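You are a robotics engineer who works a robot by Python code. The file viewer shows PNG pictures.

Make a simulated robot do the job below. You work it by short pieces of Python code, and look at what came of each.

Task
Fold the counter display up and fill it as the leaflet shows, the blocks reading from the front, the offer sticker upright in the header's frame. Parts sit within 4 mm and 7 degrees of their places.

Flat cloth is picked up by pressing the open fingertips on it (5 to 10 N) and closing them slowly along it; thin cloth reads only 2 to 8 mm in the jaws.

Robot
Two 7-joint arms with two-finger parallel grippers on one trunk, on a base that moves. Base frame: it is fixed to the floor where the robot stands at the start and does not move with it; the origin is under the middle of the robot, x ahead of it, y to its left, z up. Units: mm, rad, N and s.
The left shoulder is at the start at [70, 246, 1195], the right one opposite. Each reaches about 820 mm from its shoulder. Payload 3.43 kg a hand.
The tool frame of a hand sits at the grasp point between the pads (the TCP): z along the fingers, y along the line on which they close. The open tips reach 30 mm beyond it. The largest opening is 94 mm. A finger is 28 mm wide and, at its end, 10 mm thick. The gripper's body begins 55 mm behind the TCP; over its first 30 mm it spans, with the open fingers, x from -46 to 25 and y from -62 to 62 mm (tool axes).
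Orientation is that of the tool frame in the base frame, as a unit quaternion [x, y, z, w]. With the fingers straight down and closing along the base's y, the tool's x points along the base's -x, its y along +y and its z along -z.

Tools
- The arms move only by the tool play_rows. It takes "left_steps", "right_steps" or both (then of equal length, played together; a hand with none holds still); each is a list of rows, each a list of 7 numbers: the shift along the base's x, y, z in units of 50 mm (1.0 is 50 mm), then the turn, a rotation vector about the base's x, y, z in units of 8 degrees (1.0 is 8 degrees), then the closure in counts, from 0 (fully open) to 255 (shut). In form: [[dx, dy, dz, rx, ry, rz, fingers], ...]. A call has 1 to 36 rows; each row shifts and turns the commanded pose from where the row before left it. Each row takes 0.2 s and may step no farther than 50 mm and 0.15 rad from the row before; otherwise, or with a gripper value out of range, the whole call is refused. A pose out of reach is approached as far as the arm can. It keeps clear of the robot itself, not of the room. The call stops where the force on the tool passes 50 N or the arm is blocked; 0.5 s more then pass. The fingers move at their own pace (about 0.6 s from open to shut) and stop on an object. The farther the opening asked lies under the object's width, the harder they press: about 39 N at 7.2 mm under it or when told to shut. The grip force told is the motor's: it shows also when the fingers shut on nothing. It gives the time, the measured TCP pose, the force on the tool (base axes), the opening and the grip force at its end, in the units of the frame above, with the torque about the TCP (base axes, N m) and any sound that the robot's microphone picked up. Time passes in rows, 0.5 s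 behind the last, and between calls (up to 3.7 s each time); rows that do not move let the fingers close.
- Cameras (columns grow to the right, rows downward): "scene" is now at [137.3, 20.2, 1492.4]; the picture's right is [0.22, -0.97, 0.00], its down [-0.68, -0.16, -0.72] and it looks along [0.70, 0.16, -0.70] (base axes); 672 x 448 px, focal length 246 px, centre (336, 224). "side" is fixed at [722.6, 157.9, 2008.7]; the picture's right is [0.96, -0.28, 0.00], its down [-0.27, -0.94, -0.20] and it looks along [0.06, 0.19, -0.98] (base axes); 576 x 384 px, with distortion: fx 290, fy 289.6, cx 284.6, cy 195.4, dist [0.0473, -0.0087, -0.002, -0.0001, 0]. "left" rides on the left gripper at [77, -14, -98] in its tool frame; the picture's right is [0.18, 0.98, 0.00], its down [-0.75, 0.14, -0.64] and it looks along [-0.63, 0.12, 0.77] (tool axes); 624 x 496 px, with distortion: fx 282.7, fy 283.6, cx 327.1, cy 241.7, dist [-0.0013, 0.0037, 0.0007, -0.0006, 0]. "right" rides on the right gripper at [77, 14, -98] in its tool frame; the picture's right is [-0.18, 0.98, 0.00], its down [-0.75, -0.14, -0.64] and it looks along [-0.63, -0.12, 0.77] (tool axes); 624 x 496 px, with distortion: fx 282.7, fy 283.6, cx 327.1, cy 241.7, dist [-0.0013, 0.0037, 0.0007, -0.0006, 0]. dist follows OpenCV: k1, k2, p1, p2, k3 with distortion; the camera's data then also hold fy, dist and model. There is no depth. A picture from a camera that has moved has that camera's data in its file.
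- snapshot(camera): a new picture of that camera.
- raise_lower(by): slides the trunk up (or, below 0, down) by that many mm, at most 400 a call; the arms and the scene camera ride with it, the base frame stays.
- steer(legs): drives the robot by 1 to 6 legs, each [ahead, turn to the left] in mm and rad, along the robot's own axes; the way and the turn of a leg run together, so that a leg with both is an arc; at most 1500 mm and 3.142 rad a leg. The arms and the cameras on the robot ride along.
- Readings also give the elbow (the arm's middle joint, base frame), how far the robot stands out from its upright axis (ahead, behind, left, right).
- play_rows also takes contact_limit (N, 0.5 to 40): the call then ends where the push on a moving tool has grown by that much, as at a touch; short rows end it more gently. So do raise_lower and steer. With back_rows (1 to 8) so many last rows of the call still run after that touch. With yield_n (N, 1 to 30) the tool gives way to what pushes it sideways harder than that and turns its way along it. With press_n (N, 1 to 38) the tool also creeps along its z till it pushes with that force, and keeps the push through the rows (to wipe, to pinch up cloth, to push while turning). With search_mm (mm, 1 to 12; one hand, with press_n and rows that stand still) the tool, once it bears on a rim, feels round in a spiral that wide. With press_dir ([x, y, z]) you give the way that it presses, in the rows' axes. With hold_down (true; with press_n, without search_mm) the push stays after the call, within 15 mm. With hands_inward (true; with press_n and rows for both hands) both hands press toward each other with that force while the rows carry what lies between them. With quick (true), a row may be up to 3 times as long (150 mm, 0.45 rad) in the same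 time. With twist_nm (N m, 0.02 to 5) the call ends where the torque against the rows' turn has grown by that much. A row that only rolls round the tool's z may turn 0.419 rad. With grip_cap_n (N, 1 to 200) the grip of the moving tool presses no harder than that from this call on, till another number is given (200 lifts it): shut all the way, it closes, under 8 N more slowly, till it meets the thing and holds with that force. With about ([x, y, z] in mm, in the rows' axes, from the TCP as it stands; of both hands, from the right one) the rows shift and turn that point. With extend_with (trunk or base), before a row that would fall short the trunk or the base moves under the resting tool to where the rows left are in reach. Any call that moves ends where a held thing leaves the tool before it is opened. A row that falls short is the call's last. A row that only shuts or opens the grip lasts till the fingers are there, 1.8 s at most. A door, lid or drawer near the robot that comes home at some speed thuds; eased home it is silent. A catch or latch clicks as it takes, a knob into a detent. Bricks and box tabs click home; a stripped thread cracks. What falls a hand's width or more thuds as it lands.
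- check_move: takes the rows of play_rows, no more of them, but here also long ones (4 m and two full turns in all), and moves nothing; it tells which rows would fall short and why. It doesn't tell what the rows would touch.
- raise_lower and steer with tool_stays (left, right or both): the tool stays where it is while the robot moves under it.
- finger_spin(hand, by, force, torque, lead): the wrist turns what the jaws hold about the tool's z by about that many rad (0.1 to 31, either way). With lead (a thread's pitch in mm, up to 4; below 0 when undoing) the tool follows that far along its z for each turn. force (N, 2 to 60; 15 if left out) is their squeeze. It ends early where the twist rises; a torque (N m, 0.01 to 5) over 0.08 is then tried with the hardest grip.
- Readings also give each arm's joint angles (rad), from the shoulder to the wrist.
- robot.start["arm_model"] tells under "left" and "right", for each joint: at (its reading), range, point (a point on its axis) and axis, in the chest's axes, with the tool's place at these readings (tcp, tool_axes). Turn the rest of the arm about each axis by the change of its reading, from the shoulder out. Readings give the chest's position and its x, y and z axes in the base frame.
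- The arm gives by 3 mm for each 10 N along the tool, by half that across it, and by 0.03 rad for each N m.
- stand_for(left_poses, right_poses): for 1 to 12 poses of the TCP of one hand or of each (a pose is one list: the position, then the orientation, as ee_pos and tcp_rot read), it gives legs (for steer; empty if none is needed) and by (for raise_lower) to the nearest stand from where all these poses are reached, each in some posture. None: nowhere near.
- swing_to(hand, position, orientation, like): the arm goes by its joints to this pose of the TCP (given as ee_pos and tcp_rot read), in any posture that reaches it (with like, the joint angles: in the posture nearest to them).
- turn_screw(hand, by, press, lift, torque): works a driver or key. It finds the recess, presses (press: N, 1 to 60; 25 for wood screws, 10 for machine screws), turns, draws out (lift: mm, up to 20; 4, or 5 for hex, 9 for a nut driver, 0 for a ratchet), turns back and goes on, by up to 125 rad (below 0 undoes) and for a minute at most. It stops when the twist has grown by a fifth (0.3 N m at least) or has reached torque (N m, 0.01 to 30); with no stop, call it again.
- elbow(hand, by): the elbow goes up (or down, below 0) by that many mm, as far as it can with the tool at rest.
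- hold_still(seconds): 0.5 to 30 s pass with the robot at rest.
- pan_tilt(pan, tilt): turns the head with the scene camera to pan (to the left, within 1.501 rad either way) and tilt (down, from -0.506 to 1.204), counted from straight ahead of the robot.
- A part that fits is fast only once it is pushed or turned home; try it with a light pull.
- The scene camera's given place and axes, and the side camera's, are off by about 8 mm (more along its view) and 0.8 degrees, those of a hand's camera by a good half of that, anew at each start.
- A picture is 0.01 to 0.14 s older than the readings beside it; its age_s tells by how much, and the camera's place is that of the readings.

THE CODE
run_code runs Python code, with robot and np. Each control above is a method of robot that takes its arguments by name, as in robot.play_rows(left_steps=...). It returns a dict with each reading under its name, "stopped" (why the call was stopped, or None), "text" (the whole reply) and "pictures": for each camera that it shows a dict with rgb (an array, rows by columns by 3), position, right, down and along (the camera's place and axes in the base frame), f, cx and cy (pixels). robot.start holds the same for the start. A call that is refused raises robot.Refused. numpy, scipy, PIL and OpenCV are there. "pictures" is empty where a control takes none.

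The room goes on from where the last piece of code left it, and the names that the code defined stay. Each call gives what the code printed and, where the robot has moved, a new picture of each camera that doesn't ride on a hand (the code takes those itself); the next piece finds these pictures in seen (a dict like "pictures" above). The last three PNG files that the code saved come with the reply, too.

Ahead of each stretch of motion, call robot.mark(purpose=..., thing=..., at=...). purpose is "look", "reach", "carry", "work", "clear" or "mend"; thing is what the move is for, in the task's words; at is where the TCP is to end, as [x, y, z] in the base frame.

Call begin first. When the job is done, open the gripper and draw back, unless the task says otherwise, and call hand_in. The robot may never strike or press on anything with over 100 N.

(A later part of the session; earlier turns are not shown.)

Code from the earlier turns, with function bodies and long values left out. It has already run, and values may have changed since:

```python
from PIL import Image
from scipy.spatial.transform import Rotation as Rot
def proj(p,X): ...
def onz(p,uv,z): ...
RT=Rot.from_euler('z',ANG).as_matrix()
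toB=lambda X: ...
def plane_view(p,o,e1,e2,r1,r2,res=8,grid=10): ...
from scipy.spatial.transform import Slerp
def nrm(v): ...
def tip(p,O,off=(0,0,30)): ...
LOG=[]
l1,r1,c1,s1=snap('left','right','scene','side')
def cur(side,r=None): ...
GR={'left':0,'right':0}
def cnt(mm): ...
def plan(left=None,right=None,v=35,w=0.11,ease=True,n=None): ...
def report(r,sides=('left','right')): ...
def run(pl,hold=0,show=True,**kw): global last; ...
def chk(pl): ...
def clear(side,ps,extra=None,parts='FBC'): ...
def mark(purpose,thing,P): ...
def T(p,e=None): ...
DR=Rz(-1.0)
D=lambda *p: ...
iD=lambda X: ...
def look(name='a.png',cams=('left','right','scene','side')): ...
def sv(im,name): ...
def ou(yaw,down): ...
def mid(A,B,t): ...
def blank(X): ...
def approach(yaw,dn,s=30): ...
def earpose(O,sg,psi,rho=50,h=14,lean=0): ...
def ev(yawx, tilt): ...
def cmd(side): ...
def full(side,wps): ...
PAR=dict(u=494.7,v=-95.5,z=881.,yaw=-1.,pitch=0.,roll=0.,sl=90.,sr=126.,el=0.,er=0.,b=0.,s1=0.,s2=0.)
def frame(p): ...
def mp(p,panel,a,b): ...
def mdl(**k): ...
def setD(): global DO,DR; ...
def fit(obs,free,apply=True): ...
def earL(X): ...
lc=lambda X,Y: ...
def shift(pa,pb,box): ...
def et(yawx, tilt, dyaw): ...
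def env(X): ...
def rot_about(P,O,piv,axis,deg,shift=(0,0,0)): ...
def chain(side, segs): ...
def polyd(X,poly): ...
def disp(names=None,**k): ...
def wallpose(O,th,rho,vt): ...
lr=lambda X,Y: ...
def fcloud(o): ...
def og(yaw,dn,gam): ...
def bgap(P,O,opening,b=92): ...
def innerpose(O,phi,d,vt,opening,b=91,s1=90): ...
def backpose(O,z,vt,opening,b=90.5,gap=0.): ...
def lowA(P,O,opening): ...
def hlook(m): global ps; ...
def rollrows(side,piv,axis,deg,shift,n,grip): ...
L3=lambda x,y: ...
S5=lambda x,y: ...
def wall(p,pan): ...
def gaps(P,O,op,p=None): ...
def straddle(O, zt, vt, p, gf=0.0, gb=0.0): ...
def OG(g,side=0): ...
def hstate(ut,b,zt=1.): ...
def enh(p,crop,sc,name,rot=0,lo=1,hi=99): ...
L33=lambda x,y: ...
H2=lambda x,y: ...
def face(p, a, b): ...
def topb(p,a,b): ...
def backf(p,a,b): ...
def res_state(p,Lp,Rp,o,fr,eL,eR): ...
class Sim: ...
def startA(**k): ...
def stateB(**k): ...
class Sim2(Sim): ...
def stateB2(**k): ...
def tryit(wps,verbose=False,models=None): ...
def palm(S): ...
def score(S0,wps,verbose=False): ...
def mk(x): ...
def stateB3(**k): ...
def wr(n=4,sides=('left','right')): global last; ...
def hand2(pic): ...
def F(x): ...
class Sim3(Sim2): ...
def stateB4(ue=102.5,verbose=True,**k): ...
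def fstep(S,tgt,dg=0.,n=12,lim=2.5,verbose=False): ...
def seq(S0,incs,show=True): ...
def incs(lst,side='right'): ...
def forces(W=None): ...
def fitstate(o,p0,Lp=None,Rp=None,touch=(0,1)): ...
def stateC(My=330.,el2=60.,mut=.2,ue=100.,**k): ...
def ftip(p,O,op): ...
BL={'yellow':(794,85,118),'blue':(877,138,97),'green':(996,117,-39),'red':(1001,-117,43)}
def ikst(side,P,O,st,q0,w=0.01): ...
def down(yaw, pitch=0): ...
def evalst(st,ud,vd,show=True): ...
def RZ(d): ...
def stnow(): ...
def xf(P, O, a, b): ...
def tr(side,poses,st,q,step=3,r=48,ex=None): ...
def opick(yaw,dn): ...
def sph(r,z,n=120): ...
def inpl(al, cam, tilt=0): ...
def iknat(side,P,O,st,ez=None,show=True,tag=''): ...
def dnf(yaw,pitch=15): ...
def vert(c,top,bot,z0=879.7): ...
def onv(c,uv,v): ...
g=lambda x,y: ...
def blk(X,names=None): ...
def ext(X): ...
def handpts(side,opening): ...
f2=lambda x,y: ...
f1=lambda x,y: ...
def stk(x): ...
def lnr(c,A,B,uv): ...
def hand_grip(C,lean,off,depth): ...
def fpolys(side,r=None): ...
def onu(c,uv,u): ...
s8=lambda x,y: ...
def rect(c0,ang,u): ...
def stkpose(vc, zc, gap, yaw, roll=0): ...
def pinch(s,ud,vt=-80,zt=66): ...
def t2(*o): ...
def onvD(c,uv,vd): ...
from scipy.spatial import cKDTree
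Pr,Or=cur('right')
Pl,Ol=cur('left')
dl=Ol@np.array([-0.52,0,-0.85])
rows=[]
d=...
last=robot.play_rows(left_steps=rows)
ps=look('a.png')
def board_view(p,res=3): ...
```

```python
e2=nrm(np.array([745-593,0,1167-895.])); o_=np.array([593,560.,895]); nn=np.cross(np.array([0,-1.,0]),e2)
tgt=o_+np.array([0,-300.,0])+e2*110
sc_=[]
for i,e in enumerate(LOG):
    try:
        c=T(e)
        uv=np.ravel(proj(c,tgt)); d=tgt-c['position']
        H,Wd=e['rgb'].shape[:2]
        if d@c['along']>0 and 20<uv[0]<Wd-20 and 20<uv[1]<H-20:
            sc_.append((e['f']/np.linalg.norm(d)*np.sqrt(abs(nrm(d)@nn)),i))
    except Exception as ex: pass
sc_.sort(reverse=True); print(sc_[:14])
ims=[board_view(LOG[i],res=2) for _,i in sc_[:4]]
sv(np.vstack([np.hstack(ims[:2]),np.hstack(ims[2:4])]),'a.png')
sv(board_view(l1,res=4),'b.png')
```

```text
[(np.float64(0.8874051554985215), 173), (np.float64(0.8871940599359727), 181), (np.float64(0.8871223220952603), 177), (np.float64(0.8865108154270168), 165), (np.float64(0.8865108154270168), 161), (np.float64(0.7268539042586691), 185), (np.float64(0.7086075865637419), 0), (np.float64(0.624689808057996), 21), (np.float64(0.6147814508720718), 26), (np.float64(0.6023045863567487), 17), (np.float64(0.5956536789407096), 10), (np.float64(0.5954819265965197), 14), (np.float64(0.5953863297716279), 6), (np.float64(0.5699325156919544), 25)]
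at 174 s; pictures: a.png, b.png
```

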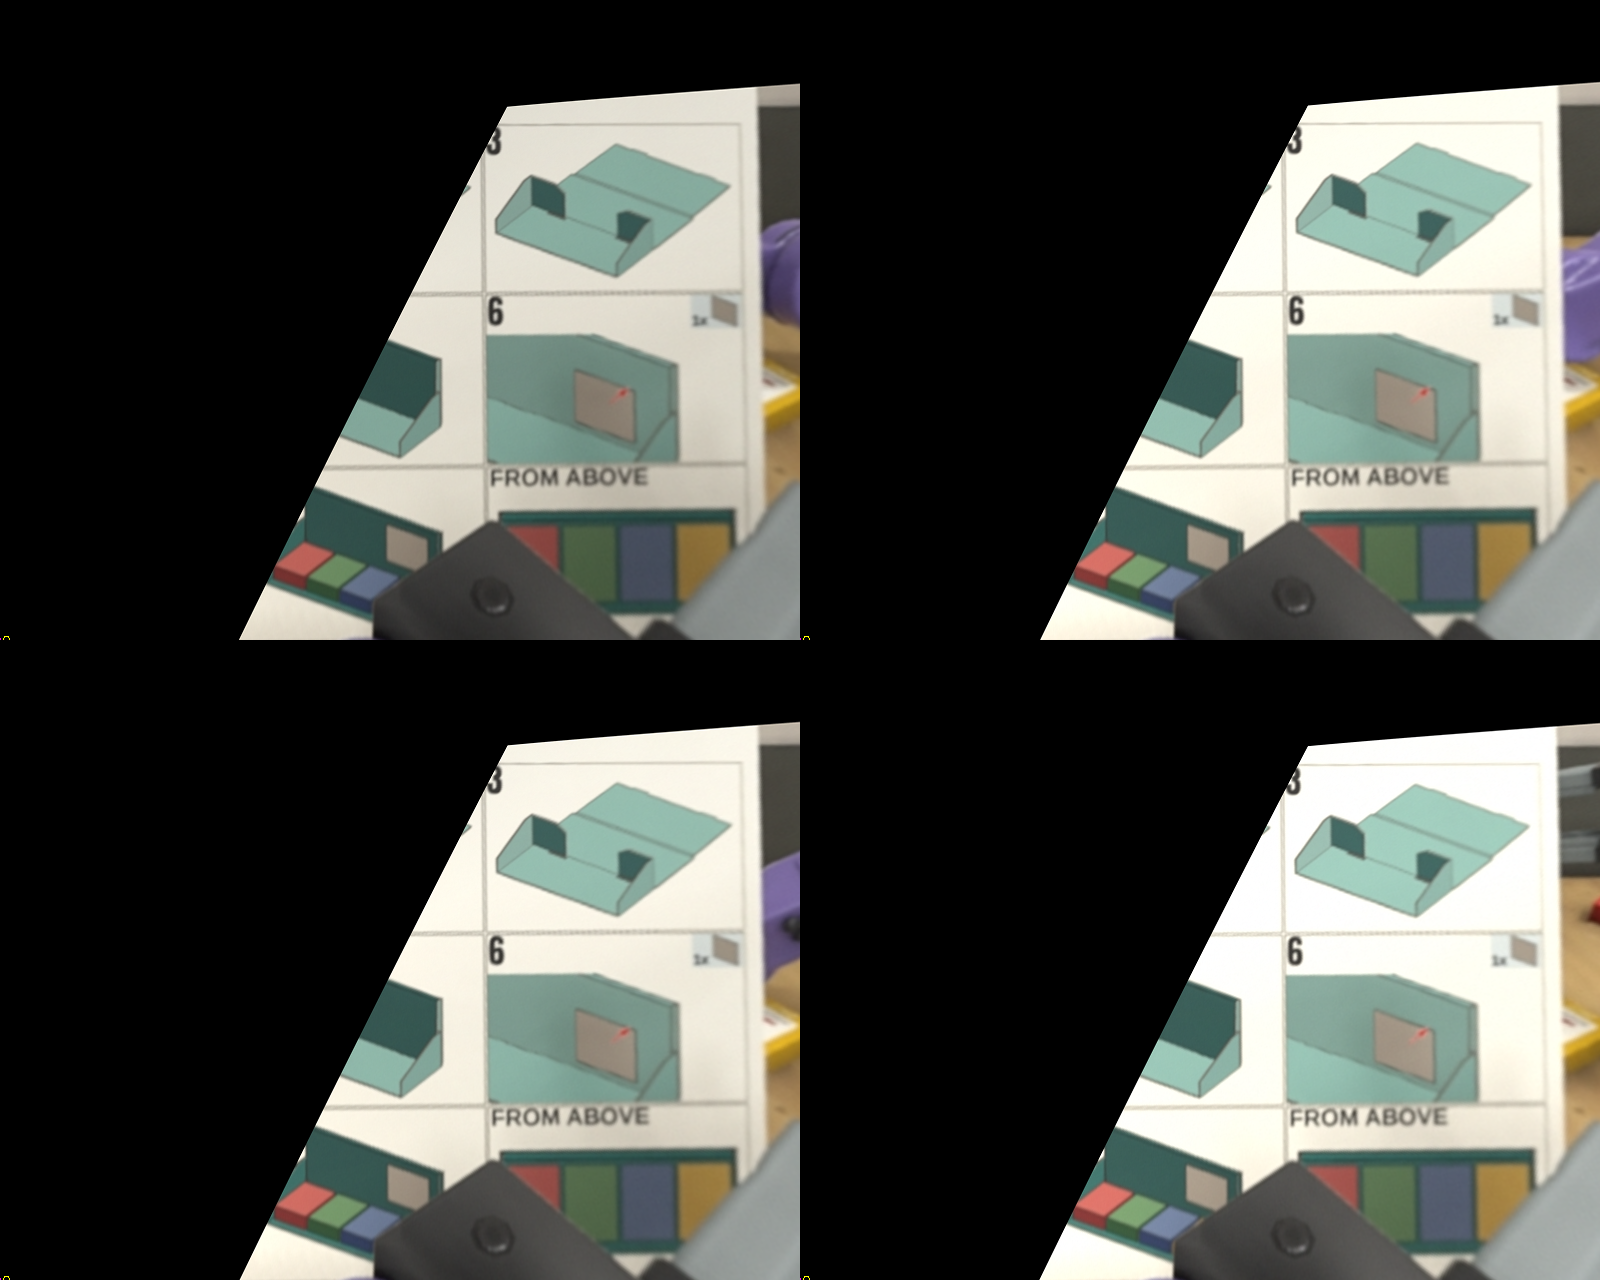

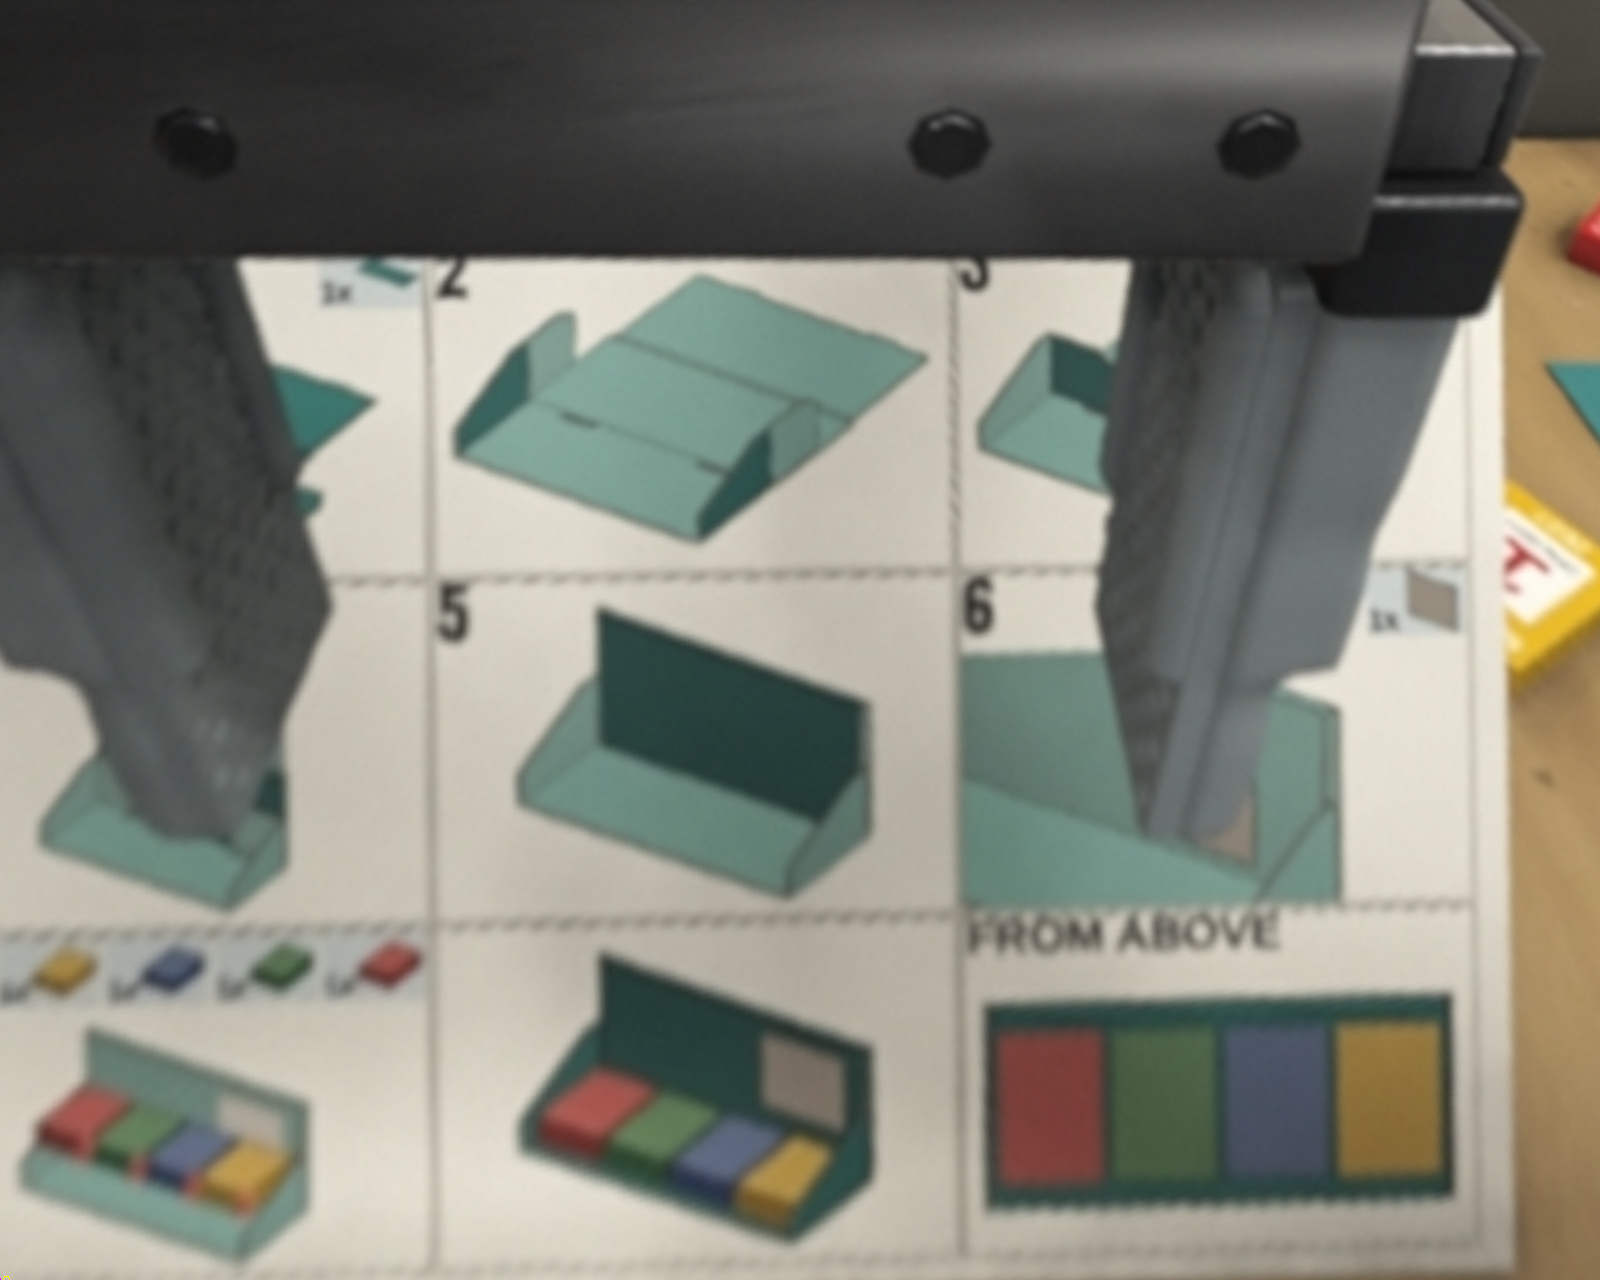

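```python
Lc,Rc,Sc=T(ps['left']),T(ps['right']),T(ps['scene'])
sv(plane_view(Sc,D(97.5,0,0),-DR[:,1],DR[:,2],(0,135),(0,135),res=7,grid=10),'a.png')
enh(ps['left'],(280,0,390,130),8,'b.png')
enh(ps['left'],(270,120,340,230),9,'c.png')
for uv in [(250+238/4-.5,632/4-.5),(250+457/4-.5,42/4-.5)]:
    print(iD(np.ravel(onz(Lc,uv,880.5+104.5))))
```

```text
[ 93.5 -21.1 104.5]
[  95.3 -103.7  104.5]
at 174 s; pictures: a.png, b.png, c.png
```

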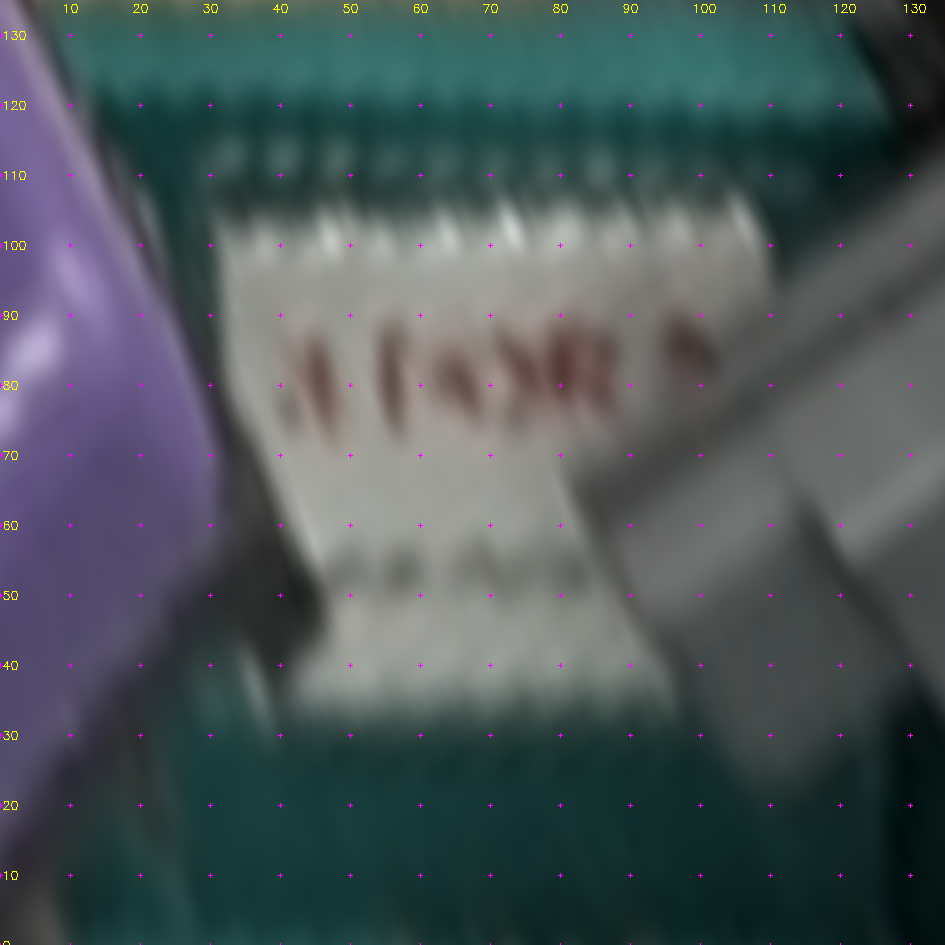

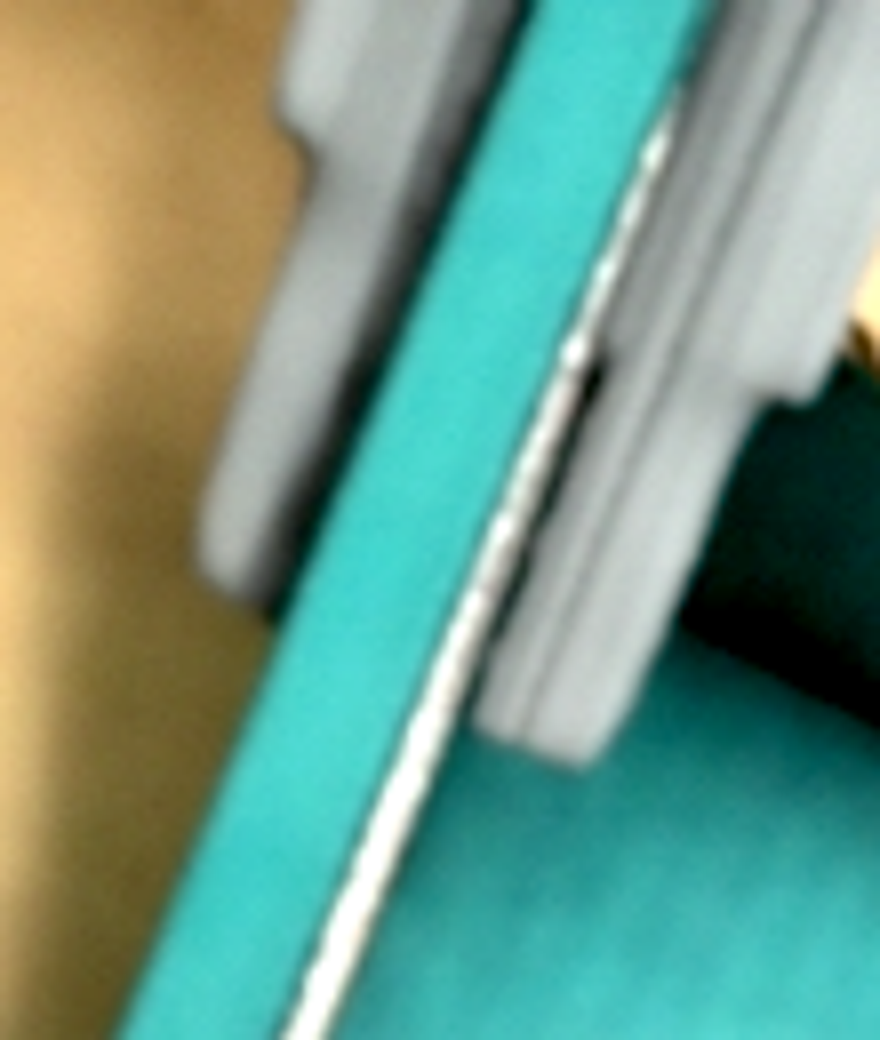

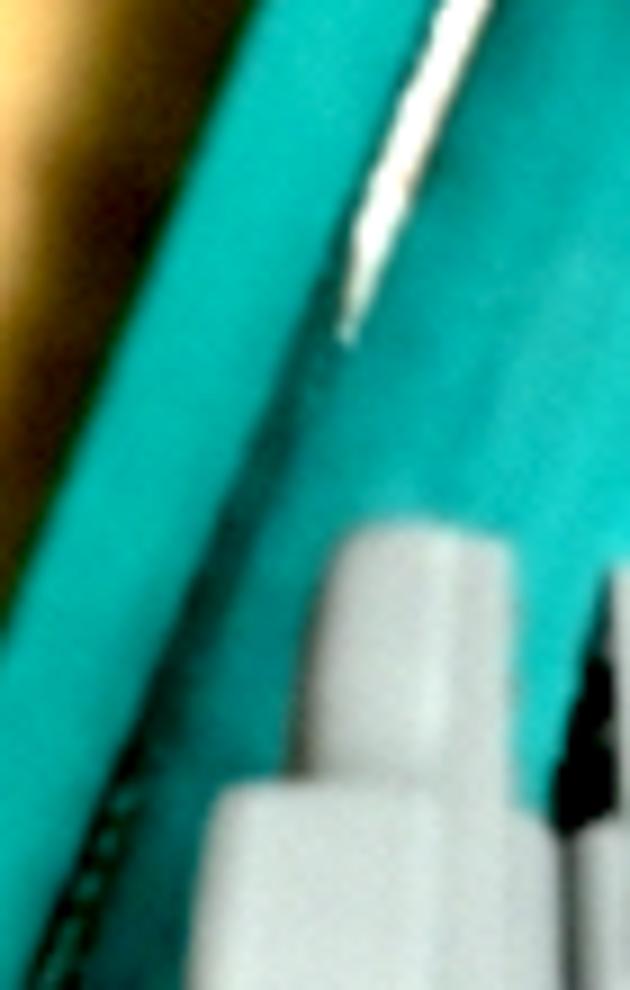

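```python
pts=[(280+530/8-.5,0),(280+115/8-.5,1040/8-.5),(270+250/9-.5,120),(270,120+615/9-.5)]
ptsf=[(280+700/8-.5,0),(280+283/8-.5,1030/8-.5),(270+425/9-.5,120),(270+140/9-.5,120+690/9-.5)]
Rr=np.array([np.ravel(onz(Lc,uv,999.5)) for uv in pts]); Ff=np.array([np.ravel(onz(Lc,uv,999.5)) for uv in ptsf])
print(Rr.round(1),Ff.round(1))
kr=np.polyfit(Rr[:,1],Rr[:,0],1); kf=np.polyfit(Ff[:,1],Ff[:,0],1); print(kr,kf,np.degrees(-kr[0]))
print('TL',iD(np.ravel(onz(Lc,(308.9,145.6),985))), 'front edge there', iD([np.polyval(kf,-128),-128,999.5]))
Pr,Or=cur('right')
print('mid at right TCP',(np.polyval(kr,Pr[1])+np.polyval(kf,Pr[1]))/2,Pr)
```

```text
[[ 602.8 -193.7  999.5]
 [ 605.2 -128.   999.5]
 [ 605.2 -132.9  999.5]
 [ 606.5  -96.7  999.5]] [[ 593.4 -198.2  999.5]
 [ 595.7 -132.7  999.5]
 [ 596.2 -136.7  999.5]
 [ 598.   -95.5  999.5]]
[  0.  610.1] [  0.  602.1] -2.149468851639476
TL [ 95.9 -27.  104.5] front edge there [ 96.6 -28.4 119. ]
mid at right TCP 597.7766134500827 [ 596.5 -202.9  963.4]
at 174 s; pictures: none, as the robot has not moved
```

```python
PAR.update(u=498.3,yaw=-2.0); setD(); M_=mdl()
Pl,Ol=cur('left')
Olp=DR@inpl(195,-90) ; 
if Olp[:,0]@Ol[:,0]<0: Olp=DR@inpl(195,90)
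print(Olp.round(2))
Plp=D(104.5,-44,90)
S_=Slerp([0,1],Rot.from_matrix([Ol,Olp]))
Lw=[(D(84,4,160),S_(0.35).as_matrix(),cnt(30)),(D(103,-22,160),S_(0.85).as_matrix(),cnt(38)),(D(104.5,-36,122),Olp,cnt(36)),(Plp,Olp,cnt(28))]
pl=plan(left=Lw,n=13)
for w in pl['left']: print(iD(w[0]).round(1),iD(tip(w[0],w[1])).round(1),round(w[2]))
chk(pl); clear('left',pl['left'],ext)
hp=handpts('left',28); print(type(hp), hp.keys() if isinstance(hp,dict) else np.shape(hp))
```

```text
[[-0.  -1.  -0. ]
 [-1.   0.  -0.3]
 [ 0.3  0.  -1. ]]
[ 74.6  17.2 141.9] [ 71.2  33.  167.2] 241
[ 75.9  15.3 146.1] [ 72.7  30.7 171.7] 230
[ 78.7  11.4 153.6] [ 75.9  26.1 179.6] 209
[ 82.3   6.4 159.3] [ 80.   20.  185.9] 184
[ 86.5   0.8 160. ] [ 84.7  13.5 187.1] 171
[ 91.6  -5.2 160. ] [ 90.3   6.4 187.6] 166
[ 97.  -11.7 160. ] [ 96.1  -1.1 188.1] 161
[101.9 -18.9 160. ] [101.4  -9.5 188.5] 155
[103.7 -27.5 153.1] [103.5 -19.  181.9] 154
[104.2 -32.  137.8] [104.2 -24.  166.8] 156
[104.5 -35.9 122.4] [104.5 -28.1 151.4] 157
[104.6 -40.1 107.1] [104.6 -32.4 136.1] 168
[104.6 -42.9  95.5] [104.6 -35.1 124.4] 175
[104.5 -44.   90. ] [104.5 -36.2 119. ] 179
13 rows: every row is in reach
left clearance {('F', 'display'): (3.3, 2), ('B', 'display'): (11.0, 13), ('F', 'table'): (58.9, 13)}
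Traceback (most recent call last):
  File "code161", line 13, in <module>
    hp=handpts('left',28); print(type(hp), hp.keys() if isinstance(hp,dict) else np.shape(hp))
                                                                                 ~~~~~~~~^^^^
ValueError: setting an array element with a sequence. The requested array has an inhomogeneous shape after 1 dimensions. The detected shape was (3,) + inhomogeneous part.
at 174 s; pictures: scene, side
```

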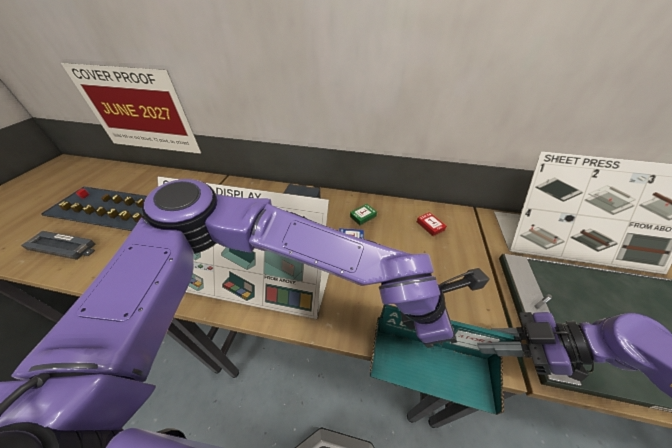

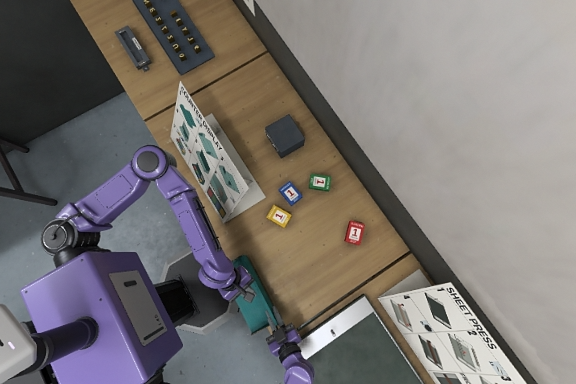

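```python
Lw=[(D(81,6,161),S_(0.3).as_matrix(),cnt(5)),(D(102,-20,163),S_(0.85).as_matrix(),cnt(38)),(D(104.5,-36,122),Olp,cnt(38)),(Plp,Olp,cnt(32))]
pl=plan(left=Lw,n=13)
for w in pl['left']: print(iD(w[0]).round(1),round(w[2]))
clear('left',pl['left'],ext)
def hcloud(side,P,O,op):
    return P+np.vstack(handpts(side,op))@O.T
Pr,Or=cur('right')
tr_=cKDTree(hcloud('right',Pr,Or,14))
print([round(tr_.query(hcloud('left',w[0],w[1],30))[0].min(),1) for w in pl['left']], 'shut',tr_.query(hcloud('left',Plp,Olp,14))[0].min())
print([np.shape(h) for h in handpts('left',20)])
```

```text
[ 74.6  17.2 141.9] 241
[ 75.6  15.2 146.9] 241
[ 77.8  11.1 155.7] 241
[ 81.   6. 161.] 241
[ 85.3   0.6 161.8] 222
[ 90.5  -4.9 162.3] 204
[ 96.  -10.9 162.7] 185
[101.2 -17.9 163. ] 161
[103.3 -26.7 154.1] 152
[104.1 -31.5 138.7] 152
[104.5 -35.7 123. ] 152
[104.6 -40.1 107.4] 159
[104.6 -42.9  95.6] 165
[104.5 -44.   90. ] 168
left clearance {('F', 'display'): (8.0, 0), ('B', 'display'): (11.0, 13), ('F', 'table'): (58.9, 13)}
[np.float64(75.6), np.float64(77.2), np.float64(80.3), np.float64(80.6), np.float64(77.4), np.float64(74.1), np.float64(70.7), np.float64(66.8), np.float64(54.6), np.float64(39.3), np.float64(24.1), np.float64(9.6), np.float64(7.1), np.float64(7.5)] shut 7.790505284778382
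[(432, 3), (676, 3), (140, 3)]
at 174 s; pictures: none, as the robot has not moved
```

```python
Plp=D(104.5,-42,90)
Lw=[(D(81,6,161),S_(0.3).as_matrix(),cnt(5)),(D(102,-19,163),S_(0.85).as_matrix(),cnt(38)),(D(104.5,-34,122),Olp,cnt(38)),(Plp,Olp,cnt(32))]
pl=plan(left=Lw,n=13)
mark('reach','offer sticker',Plp)
run(pl)
ps=look('a.png')
Image.fromarray(ps['left']['rgb']).resize((1248,992),Image.BICUBIC).save('b.png')
print(iD(cur('left')[0]),iD(cur('right')[0]))
```

```text
t 177.2 stopped: None
  left TCP [ 600.2 -141.4  968.9] tip [ 600.1 -149.1  939.9] z [-0.004, -0.256, -0.967] x [-0.034, -0.966, 0.256] F [-0.1 -0.5  0.4] M [0.01, 0.01, -0.01] open 32.0 gf 0.0 q [1.68, -0.12, 1.34, 1.44, 1.38, 1.28, -0.43]
  right TCP [ 596.4 -202.9  963.4] tip [ 597.1 -178.4  946.2] z [0.026, 0.818, -0.575] x [-0.016, -0.575, -0.818] F [-0.2  0.1  1.7] M [0.14, 0.01, 0.02] open 13.6 gf 19.0 q [1.76, 1.57, 1.0, 2.05, -0.41, -1.1, -1.26]
  >> left joints allow a turn about the tool's z of: [2.443, -3.491]
[103.4 -40.7  88.4] [ 101.7 -102.3   82.9]
at 177 s; pictures: scene, side, b.png
```

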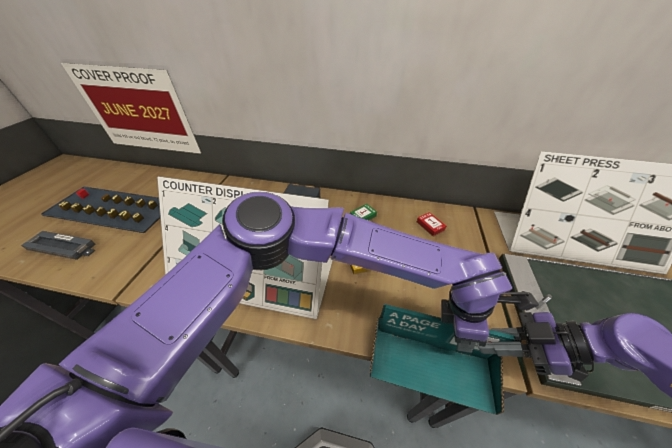

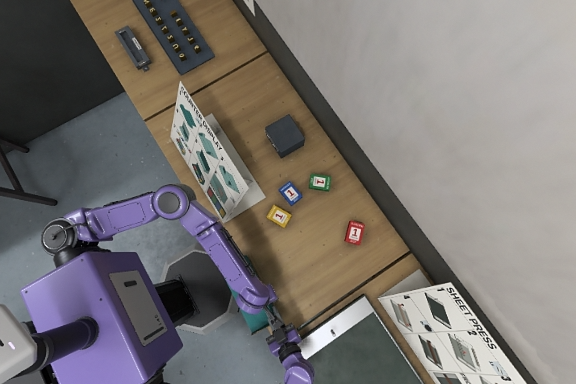

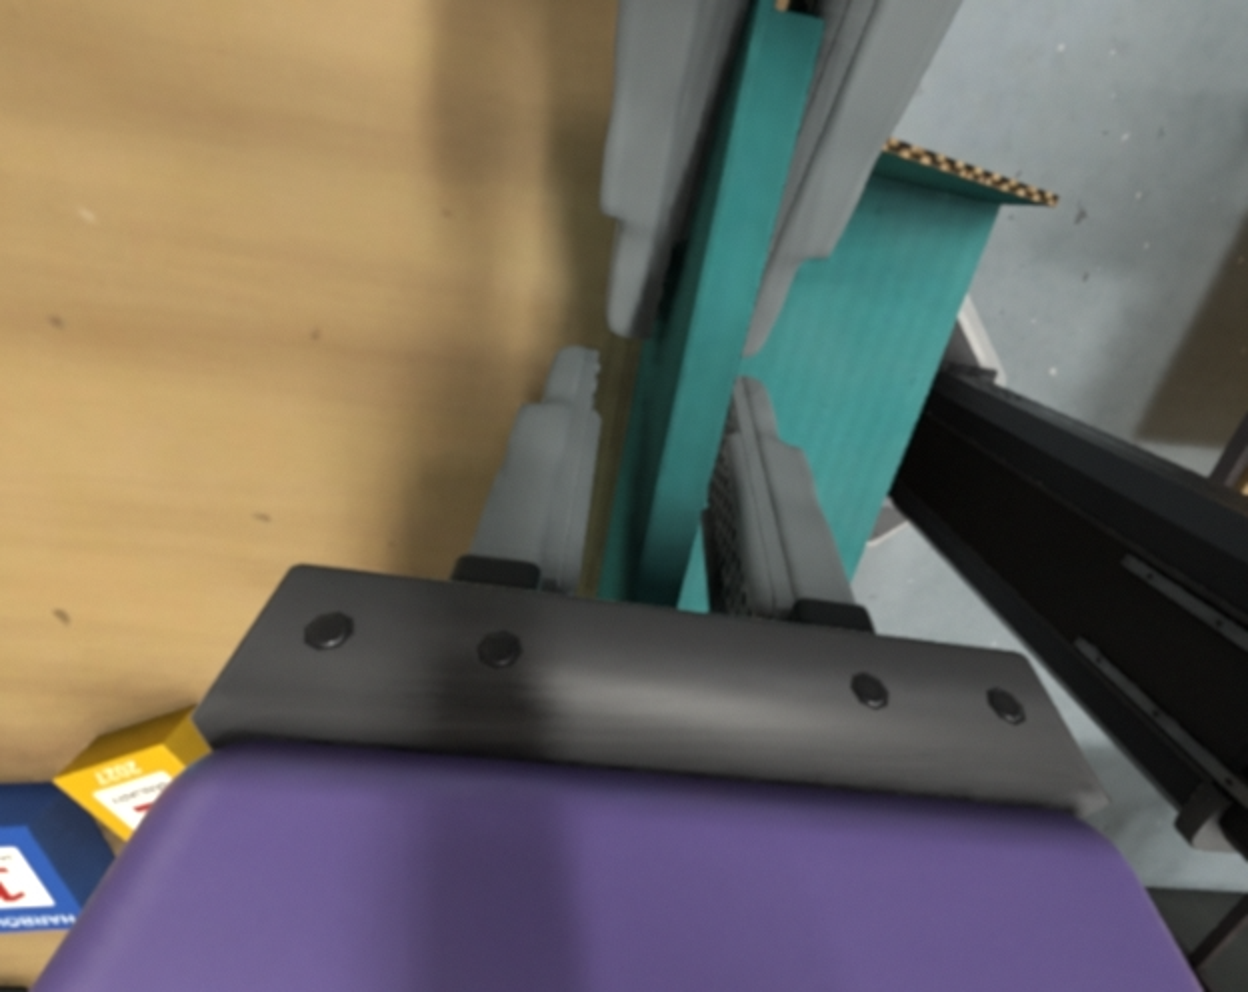

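```python
mark('work','offer sticker',cur('left')[0])
last=robot.play_rows(left_steps=[[0,0,0,0,0,0,255]]*2,right_steps=[[0,0,0,0,0,0,255]]*2,grip_cap_n=28)
GR['left']=255.0; GR['right']=255.0
report(last)
print(last['text'][-600:])
ps=look('a.png')
Image.fromarray(ps['left']['rgb']).resize((1248,992),Image.BICUBIC).save('b.png')
```

```text
t 178.6 stopped: None
  left TCP [ 600.1 -141.9  968.7] tip [ 599.8 -149.5  939.7] z [-0.011, -0.254, -0.967] x [-0.039, -0.966, 0.254] F [-2.2  0.4  0.3] M [0.01, 0.1, -0.08] open 13.5 gf 22.6 q [1.68, -0.13, 1.34, 1.43, 1.38, 1.28, -0.45]
  right TCP [ 597.8 -202.   963.5] tip [ 598.6 -177.4  946.3] z [0.029, 0.818, -0.574] x [-0.019, -0.574, -0.819] F [ 2.3 -1.9  0.7] M [0.01, -0.0, -0.08] open 13.5 gf 23.0 q [1.76, 1.57, 1.0, 2.05, -0.41, -1.1, -1.26]
  >> left_mean force: [-1.63, -0.3, 0.0]
  >> right_mean force: [1.4, 0.26, 0.63]
  >> left joints allow a turn about the tool's z of: [2.443, -3.491]
  >> right joints allow a turn about the tool's z of: [4.189, -1.745]
st_torque: [0.01, 0.0, -0.08]
right_opening: 13.5
right_gripper_force: 23.0
right_joint angles: [1.761, 1.569, 1.0, 2.049, -0.407, -1.101, -1.262]
right_elbow: [419.8, -385.5, 1189.0]
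left joints allow a turn about the tool's z of: [2.443, -3.491]
right joints allow a turn about the tool's z of: [4.189, -1.745]
trunk travel left (down, up): [-780.0, 60.0]
robot x, y, heading: [186.6, 105.5, 0.268]
stands out: [454.0, 272.0, 309.0, 600.0]
chest position: [185.9, 103.8, 1199.8]
chest axes: [[0.9642, 0.265, -0.0001], [-0.265, 0.9642, 0.0002], [0.0001, -0.0002, 1.0]]
head pan, tilt: [0.225, 0.771]
at 179 s; pictures: scene, side, b.png
```

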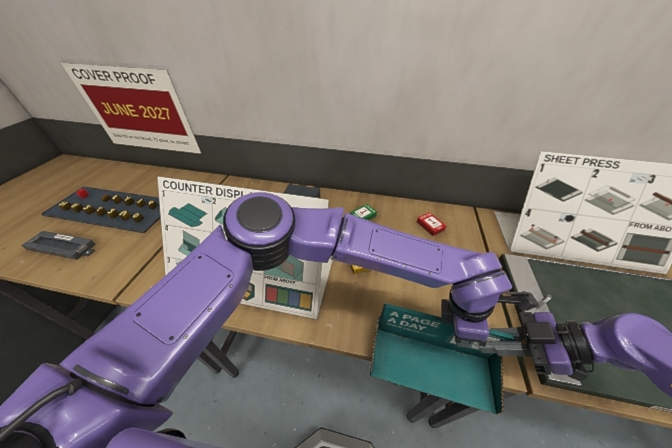

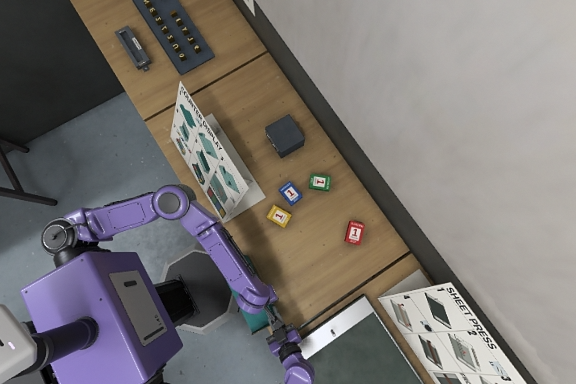

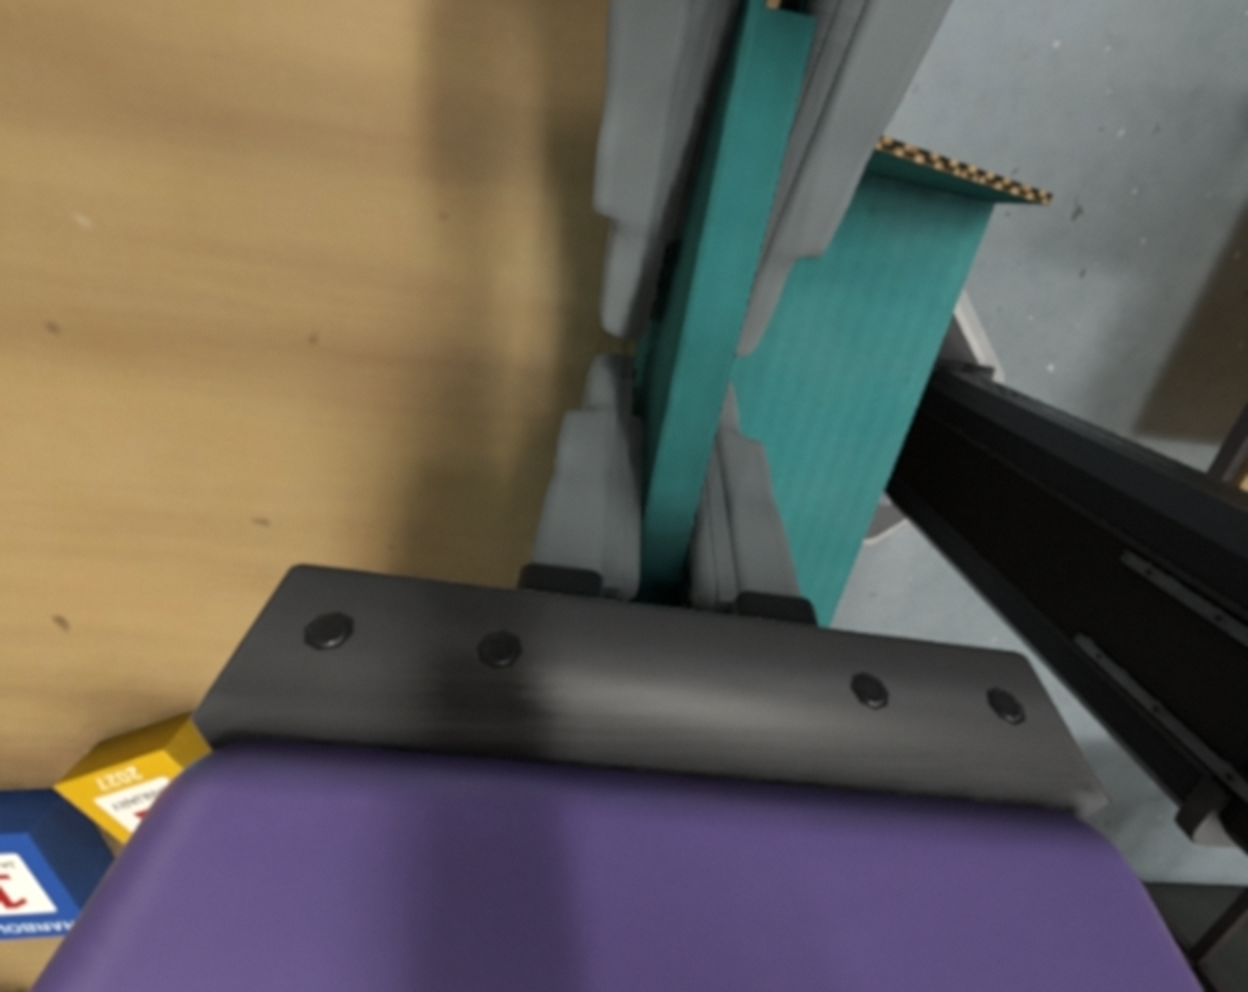

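```python
print(stnow(), BL)
print(down(0,10).round(2), down(0,0).round(2))
import dis
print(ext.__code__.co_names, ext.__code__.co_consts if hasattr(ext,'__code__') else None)
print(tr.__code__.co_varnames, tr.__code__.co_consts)
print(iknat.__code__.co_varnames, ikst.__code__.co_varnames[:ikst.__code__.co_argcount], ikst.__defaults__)
for j in robot.start['arm_model']['right']['joints'] if 'joints' in robot.start['arm_model']['right'] else []:
    print(j)
print(robot.start['arm_model']['right'].keys())
```

```text
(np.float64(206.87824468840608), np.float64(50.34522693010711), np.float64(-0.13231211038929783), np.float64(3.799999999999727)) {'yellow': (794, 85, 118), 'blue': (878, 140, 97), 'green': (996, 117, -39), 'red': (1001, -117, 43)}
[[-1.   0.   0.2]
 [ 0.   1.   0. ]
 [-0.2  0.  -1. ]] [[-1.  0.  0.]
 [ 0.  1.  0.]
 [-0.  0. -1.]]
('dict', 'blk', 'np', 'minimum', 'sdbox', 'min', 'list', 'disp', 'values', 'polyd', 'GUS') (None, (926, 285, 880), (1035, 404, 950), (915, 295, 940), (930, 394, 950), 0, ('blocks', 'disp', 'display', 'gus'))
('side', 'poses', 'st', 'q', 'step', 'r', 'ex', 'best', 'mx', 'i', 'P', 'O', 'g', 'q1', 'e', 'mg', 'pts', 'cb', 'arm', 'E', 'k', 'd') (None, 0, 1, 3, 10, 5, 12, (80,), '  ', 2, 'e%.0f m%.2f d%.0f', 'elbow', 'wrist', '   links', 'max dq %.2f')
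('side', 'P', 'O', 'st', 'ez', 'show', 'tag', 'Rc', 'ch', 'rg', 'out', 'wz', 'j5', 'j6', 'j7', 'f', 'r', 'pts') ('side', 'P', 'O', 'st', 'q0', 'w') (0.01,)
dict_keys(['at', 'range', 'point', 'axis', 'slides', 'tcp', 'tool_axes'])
at 179 s; pictures: none, as the robot has not moved
```

```python
A_=robot.start['arm_model']['right']; print(np.round(A_['range'],2)); print(np.round(A_['point'])); print(A_['tcp'], A_['slides'])
def shoulder(st,side='right'):
    y=np.radians(st[2]); s=-246 if side=='right' else 246
    return np.array([st[0]+70*np.cos(y)-s*np.sin(y), st[1]+70*np.sin(y)+s*np.cos(y),1196+st[3]])
def pickpose(nm,pitch,off=-30):
    u,v,y=BL[nm]; O=down(y,-pitch)
    tp_=np.array([u+off*np.cos(np.radians(y)),v+off*np.sin(np.radians(y)),883.5+14*np.sin(np.radians(abs(pitch)))])
    return tp_-O[:,2]*30,O
def allposes(F,pitch=10):
    out={}
    for nm in BL: out['pick '+nm]=pickpose(nm,0 if nm=='green' else pitch,-22 if nm=='green' else -30)
    for nm,vd in [('red',90.3),('blue',-30.1),('yellow',-90.3)]:
        O=down(0,-pitch); out['back '+nm]=(np.array([F[0]-43,F[1]+vd,888])-O[:,2]*30,O)
    out['put green']=(np.array([F[0]+30,F[1]+30.1,916]),down(0,0))
    return out
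for st in [(346,56,22,0),(346,56,20,0),(335,56,22,0),(346,56,25,0),(346,56,18,0)]:
    sh=shoulder(st)
    print(st,{k:round(np.linalg.norm(P-190*O[:,2]-sh)) for k,(P,O) in allposes((785,-145)).items()})
st=(346,56,22,0)
for k,(P,O) in allposes((785,-145)).items():
    print(k); iknat('right',P,O,st)
```

```text
[[-1.1  3. ]
 [-0.4  2.6]
 [-2.6  2.6]
 [ 0.   2.5]
 [-2.9  2.9]
 [-2.9  2.9]
 [-3.   3. ]]
[[  70. -177.    0.]
 [  70. -246.    0.]
 [ 130. -285.   49.]
 [ 284. -348.  170.]
 [ 323. -246.  191.]
 [ 358.  -21.  198.]
 [ 358.  -21.  143.]]
[357.5, -21.1, 7.6] [False, False, False, False, False, False, False]
(346, 56, 22, 0) {'pick yellow': 385, 'pick blue': 485, 'pick green': 558, 'pick red': 514, 'back red': 306, 'back blue': 293, 'back yellow': 305, 'put green': 326}
(346, 56, 20, 0) {'pick yellow': 393, 'pick blue': 494, 'pick green': 567, 'pick red': 521, 'back red': 314, 'back blue': 300, 'back yellow': 310, 'put green': 334}
(335, 56, 22, 0) {'pick yellow': 393, 'pick blue': 493, 'pick green': 568, 'pick red': 524, 'back red': 316, 'back blue': 304, 'back yellow': 315, 'put green': 337}
(346, 56, 25, 0) {'pick yellow': 372, 'pick blue': 472, 'pick green': 545, 'pick red': 503, 'back red': 294, 'back blue': 285, 'back yellow': 299, 'put green': 316}
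(346, 56, 18, 0) {'pick yellow': 402, 'pick blue': 502, 'pick green': 576, 'pick red': 529, 'back red': 322, 'back blue': 306, 'back yellow': 316, 'put green': 341}
pick yellow
 [1.47, 0.8, 1.4, 2.02, -1.22, -1.87, 0.17] m0.50 d385 elbow [ 779. -237. 1169.]
 [1.47, 0.8, 1.4, 2.02, 0.73, 1.87, 2.12] m0.50 d385 elbow [ 779. -237. 1169.]
pick blue
 [1.48, 0.56, 1.42, 1.57, -1.1, -1.87, 0.31] m0.95 d485 elbow [ 792. -170. 1169.]
 [1.48, 0.56, 1.42, 1.57, 0.85, 1.87, 2.26] m0.75 d485 elbow [ 792. -170. 1169.]
pick green
 [1.49, 0.46, 1.42, 1.14, -1.07, -1.64, 2.23] m0.77 d558 elbow [ 793. -141. 1170.]
 [1.49, 0.46, 1.42, 1.14, 1.09, 1.64, -1.89] m0.87 d558 elbow [ 793. -141. 1170.]
pick red
 [1.42, 1.07, 1.52, 1.42, -1.02, -1.88, 0.58] m0.98 d514 elbow [ 743. -308. 1169.]
 [1.42, 1.07, 1.52, 1.41, 0.92, 1.88, 2.52] m0.48 d514 elbow [ 743. -308. 1169.]
back red
 [1.29, 1.36, 1.55, 2.32, -1.12, -1.72, 1.87] m0.19 d306 elbow [ 687. -371. 1170.]
 [1.29, 1.36, 1.55, 2.32, 0.97, 1.72, -2.32] m0.19 d306 elbow [ 687. -371. 1170.]
back blue
 [1.8, 1.83, 1.04, 2.37, -1.13, -1.81, 1.51] m0.14 d293 elbow [ 570. -429. 1170.]
 [1.8, 1.83, 1.04, 2.37, 0.88, 1.81, -2.76] m0.14 d293 elbow [ 570. -429. 1170.]
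back yellow
 [1.71, 2.0, 1.14, 2.33, -1.12, -1.85, 1.31] m0.19 d305 elbow [ 519. -436. 1170.]
 [1.71, 2.0, 1.14, 2.33, 0.85, 1.85, -3.0] m0.01 d305 elbow [ 519. -436. 1170.]
put green
 [0.55, 1.5, 2.31, 2.25, -1.29, -1.67, 1.63] m0.25 d326 elbow [ 647. -398. 1171.]
 [0.55, 1.5, 2.31, 2.25, 0.84, 1.67, -2.52] m0.25 d326 elbow [ 647. -398. 1171.]
at 179 s; pictures: none, as the robot has not moved
```

```python
Pl,Ol=cur('left'); Pr,Or=cur('right')
Opark=inpl(255,-90) if (inpl(255,-90)[:,0]@Ol[:,0]>0) else inpl(255,90)
Ppark=np.array([472,320,1125.])
S_=Slerp([0,1],Rot.from_matrix([Ol,Opark]))
G=cnt(36)
Lw=[(Pl-Ol[:,2]*62,Ol,G),(np.array([572,-50,1090.]),S_(0.3).as_matrix(),G),(np.array([515,130,1122.]),S_(0.75).as_matrix(),G),(Ppark,Opark,G)]
FD=np.array([785,-145.]); DRV=110
OD=D(0,0,0); Rd=RZ(2.0) if callable(RZ) else None
Rd=Rot.from_euler('z',2.0,degrees=True).as_matrix()
PrF=np.array([FD[0],FD[1],880.5])+Rd@(Pr-OD); OrF=Rd@Or
print('final right',PrF,OrF.round(3))
PrA=PrF+np.array([-DRV,0,60])
Rw=[(Pr+np.array([12,-2,22]),Or,255),(Pr+np.array([80,-20,56]),Slerp([0,1],Rot.from_matrix([Or,OrF]))(0.5).as_matrix(),255),(PrA,OrF,255)]
GRs=dict(GR); GR['left']=G
pL=plan(left=Lw,n=20)['left']; pR=plan(right=Rw,n=13)['right']
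GR.update(GRs)
pl={'left':pL,'right':[pR[0]]*7+pR}
for a_,b_ in zip(pl['left'],pl['right']): print(np.round(a_[0]),np.round(b_[0]))
chk(pl); clear('left',pl['left'],ext); clear('right',pl['right'])
st0=stnow()
tr('left',pl['left'],st0,np.array(last['left_joint angles']),r=42)
tr('right',pl['right'][7:],st0,np.array(last['right_joint angles']),r=42)
```

```text
final right [ 888.1 -246.3  963.5] [[ 0.  -1.   0. ]
 [-0.6 -0.   0.8]
 [-0.8 -0.  -0.6]]
[ 600. -142.  969.] [ 597. -201.  963.]
[ 600. -140.  982.] [ 597. -201.  963.]
[ 601. -135. 1008.] [ 597. -201.  963.]
[ 600. -122. 1036.] [ 597. -201.  963.]
[ 594. -103. 1058.] [ 597. -201.  963.]
[ 585.  -83. 1073.] [ 597. -201.  963.]
[ 576.  -61. 1085.] [ 597. -201.  963.]
[ 567.  -35. 1095.] [ 597. -201.  963.]
[ 557.   -7. 1103.] [ 601. -202.  971.]
[ 548.   22. 1109.] [ 608. -204.  984.]
[ 538.   50. 1114.] [ 622. -207.  996.]
[ 529.   79. 1118.] [ 637. -211. 1006.]
[ 521.  109. 1121.] [ 653. -215. 1013.]
[ 513.  138. 1122.] [ 670. -220. 1018.]
[ 505.  168. 1123.] [ 687. -224. 1020.]
[ 498.  197. 1124.] [ 705. -229. 1021.]
[ 491.  227. 1124.] [ 723. -233. 1022.]
[ 485.  257. 1125.] [ 741. -237. 1023.]
[ 478.  287. 1125.] [ 758. -242. 1023.]
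[ 474.  309. 1125.] [ 772. -245. 1023.]
[ 472.  320. 1125.] [ 778. -246. 1023.]
20 rows: left hand would fall short: row 12, 13, 14, 15, 16, 17 (row 12: joint 4 at its end (1 is at the shoulder); short by 8.0 mm and 0.017 rad; another posture of the arm reaches the last pose; with extend_with the robot looks for a place from which the rows are in reach)
left clearance {('F', 'table'): (57.1, 0), ('F', 'display'): (13.0, 0), ('B', 'display'): (9.5, 0)}
right clearance {('F', 'table'): (55.5, 0), ('C', 'table'): (56.4, 0), ('C', 'press'): (27.4, 0), ('C', 'bolt'): (20.4, 17)}
   0 [1.68, -0.12, 1.34, 1.44, 1.38, 1.28, -0.44] e0 m0.28 d510 elbow [ 560.  232. 1224.] wrist [ 602.  -94. 1152.]
   3 [1.8, -0.03, 1.42, 1.53, 1.44, 1.38, -0.48] e0 m0.37 d493 elbow [ 559.  257. 1260.] wrist [ 603.  -73. 1219.]
   6 [1.75, 0.36, 1.55, 1.94, 1.42, 1.2, -0.35] e0 m0.57 d402 elbow [ 555.  369. 1250.] wrist [ 579.   35. 1249.]
   9 [1.62, 0.82, 1.67, 2.31, 1.5, 1.0, -0.39] e0 m0.20 d309 elbow [ 497.  487. 1214.] wrist [ 550.  157. 1243.]
   12 [1.49, 1.31, 1.74, 2.51, 1.91, 0.86, -0.82] e3 m0.00 d253 elbow [ 380.  569. 1197.] wrist [ 528.  268. 1223.]
   15 [2.04, 1.77, 1.12, 2.51, 2.23, 1.13, -1.45] e11 m0.00 d253 elbow [ 257.  586. 1175.] wrist [ 518.  375. 1198.]
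   18 [2.1, 2.19, 1.1, 2.47, 2.1, 1.58, -1.73] e0 m0.05 d266 elbow [ 159.  548. 1115.] wrist [ 479.  469. 1180.]
   20 [2.08, 2.25, 1.14, 2.4, 2.08, 1.73, -1.85] e0 m0.12 d285 elbow [ 144.  540. 1111.] wrist [ 472.  504. 1174.]
   links {} max dq 0.27
   0 [1.76, 1.57, 1.0, 2.05, -0.41, -1.09, -1.26] e0 m0.46 d376 elbow [ 305. -486. 1189.] wrist [ 592. -357. 1072.]
   3 [1.81, 1.53, 1.05, 1.99, -0.35, -1.18, -1.18] e0 m0.52 d390 elbow [ 317. -484. 1195.] wrist [ 617. -362. 1105.]
   6 [1.83, 1.38, 1.08, 1.8, -0.22, -1.28, -1.17] e0 m0.71 d436 elbow [ 356. -476. 1207.] wrist [ 667. -375. 1128.]
   9 [1.78, 1.21, 1.11, 1.54, -0.08, -1.38, -1.22] e0 m0.97 d490 elbow [ 403. -458. 1214.] wrist [ 721. -389. 1131.]
   12 [1.72, 1.03, 1.14, 1.26, 0.04, -1.51, -1.24] e0 m1.22 d540 elbow [ 447. -431. 1214.] wrist [ 772. -400. 1133.]
   13 [1.71, 1.01, 1.14, 1.22, 0.06, -1.53, -1.25] e0 m1.18 d546 elbow [ 453. -427. 1213.] wrist [ 778. -402. 1133.]
   links {} max dq 0.10
at 179 s; pictures: scene, side
```

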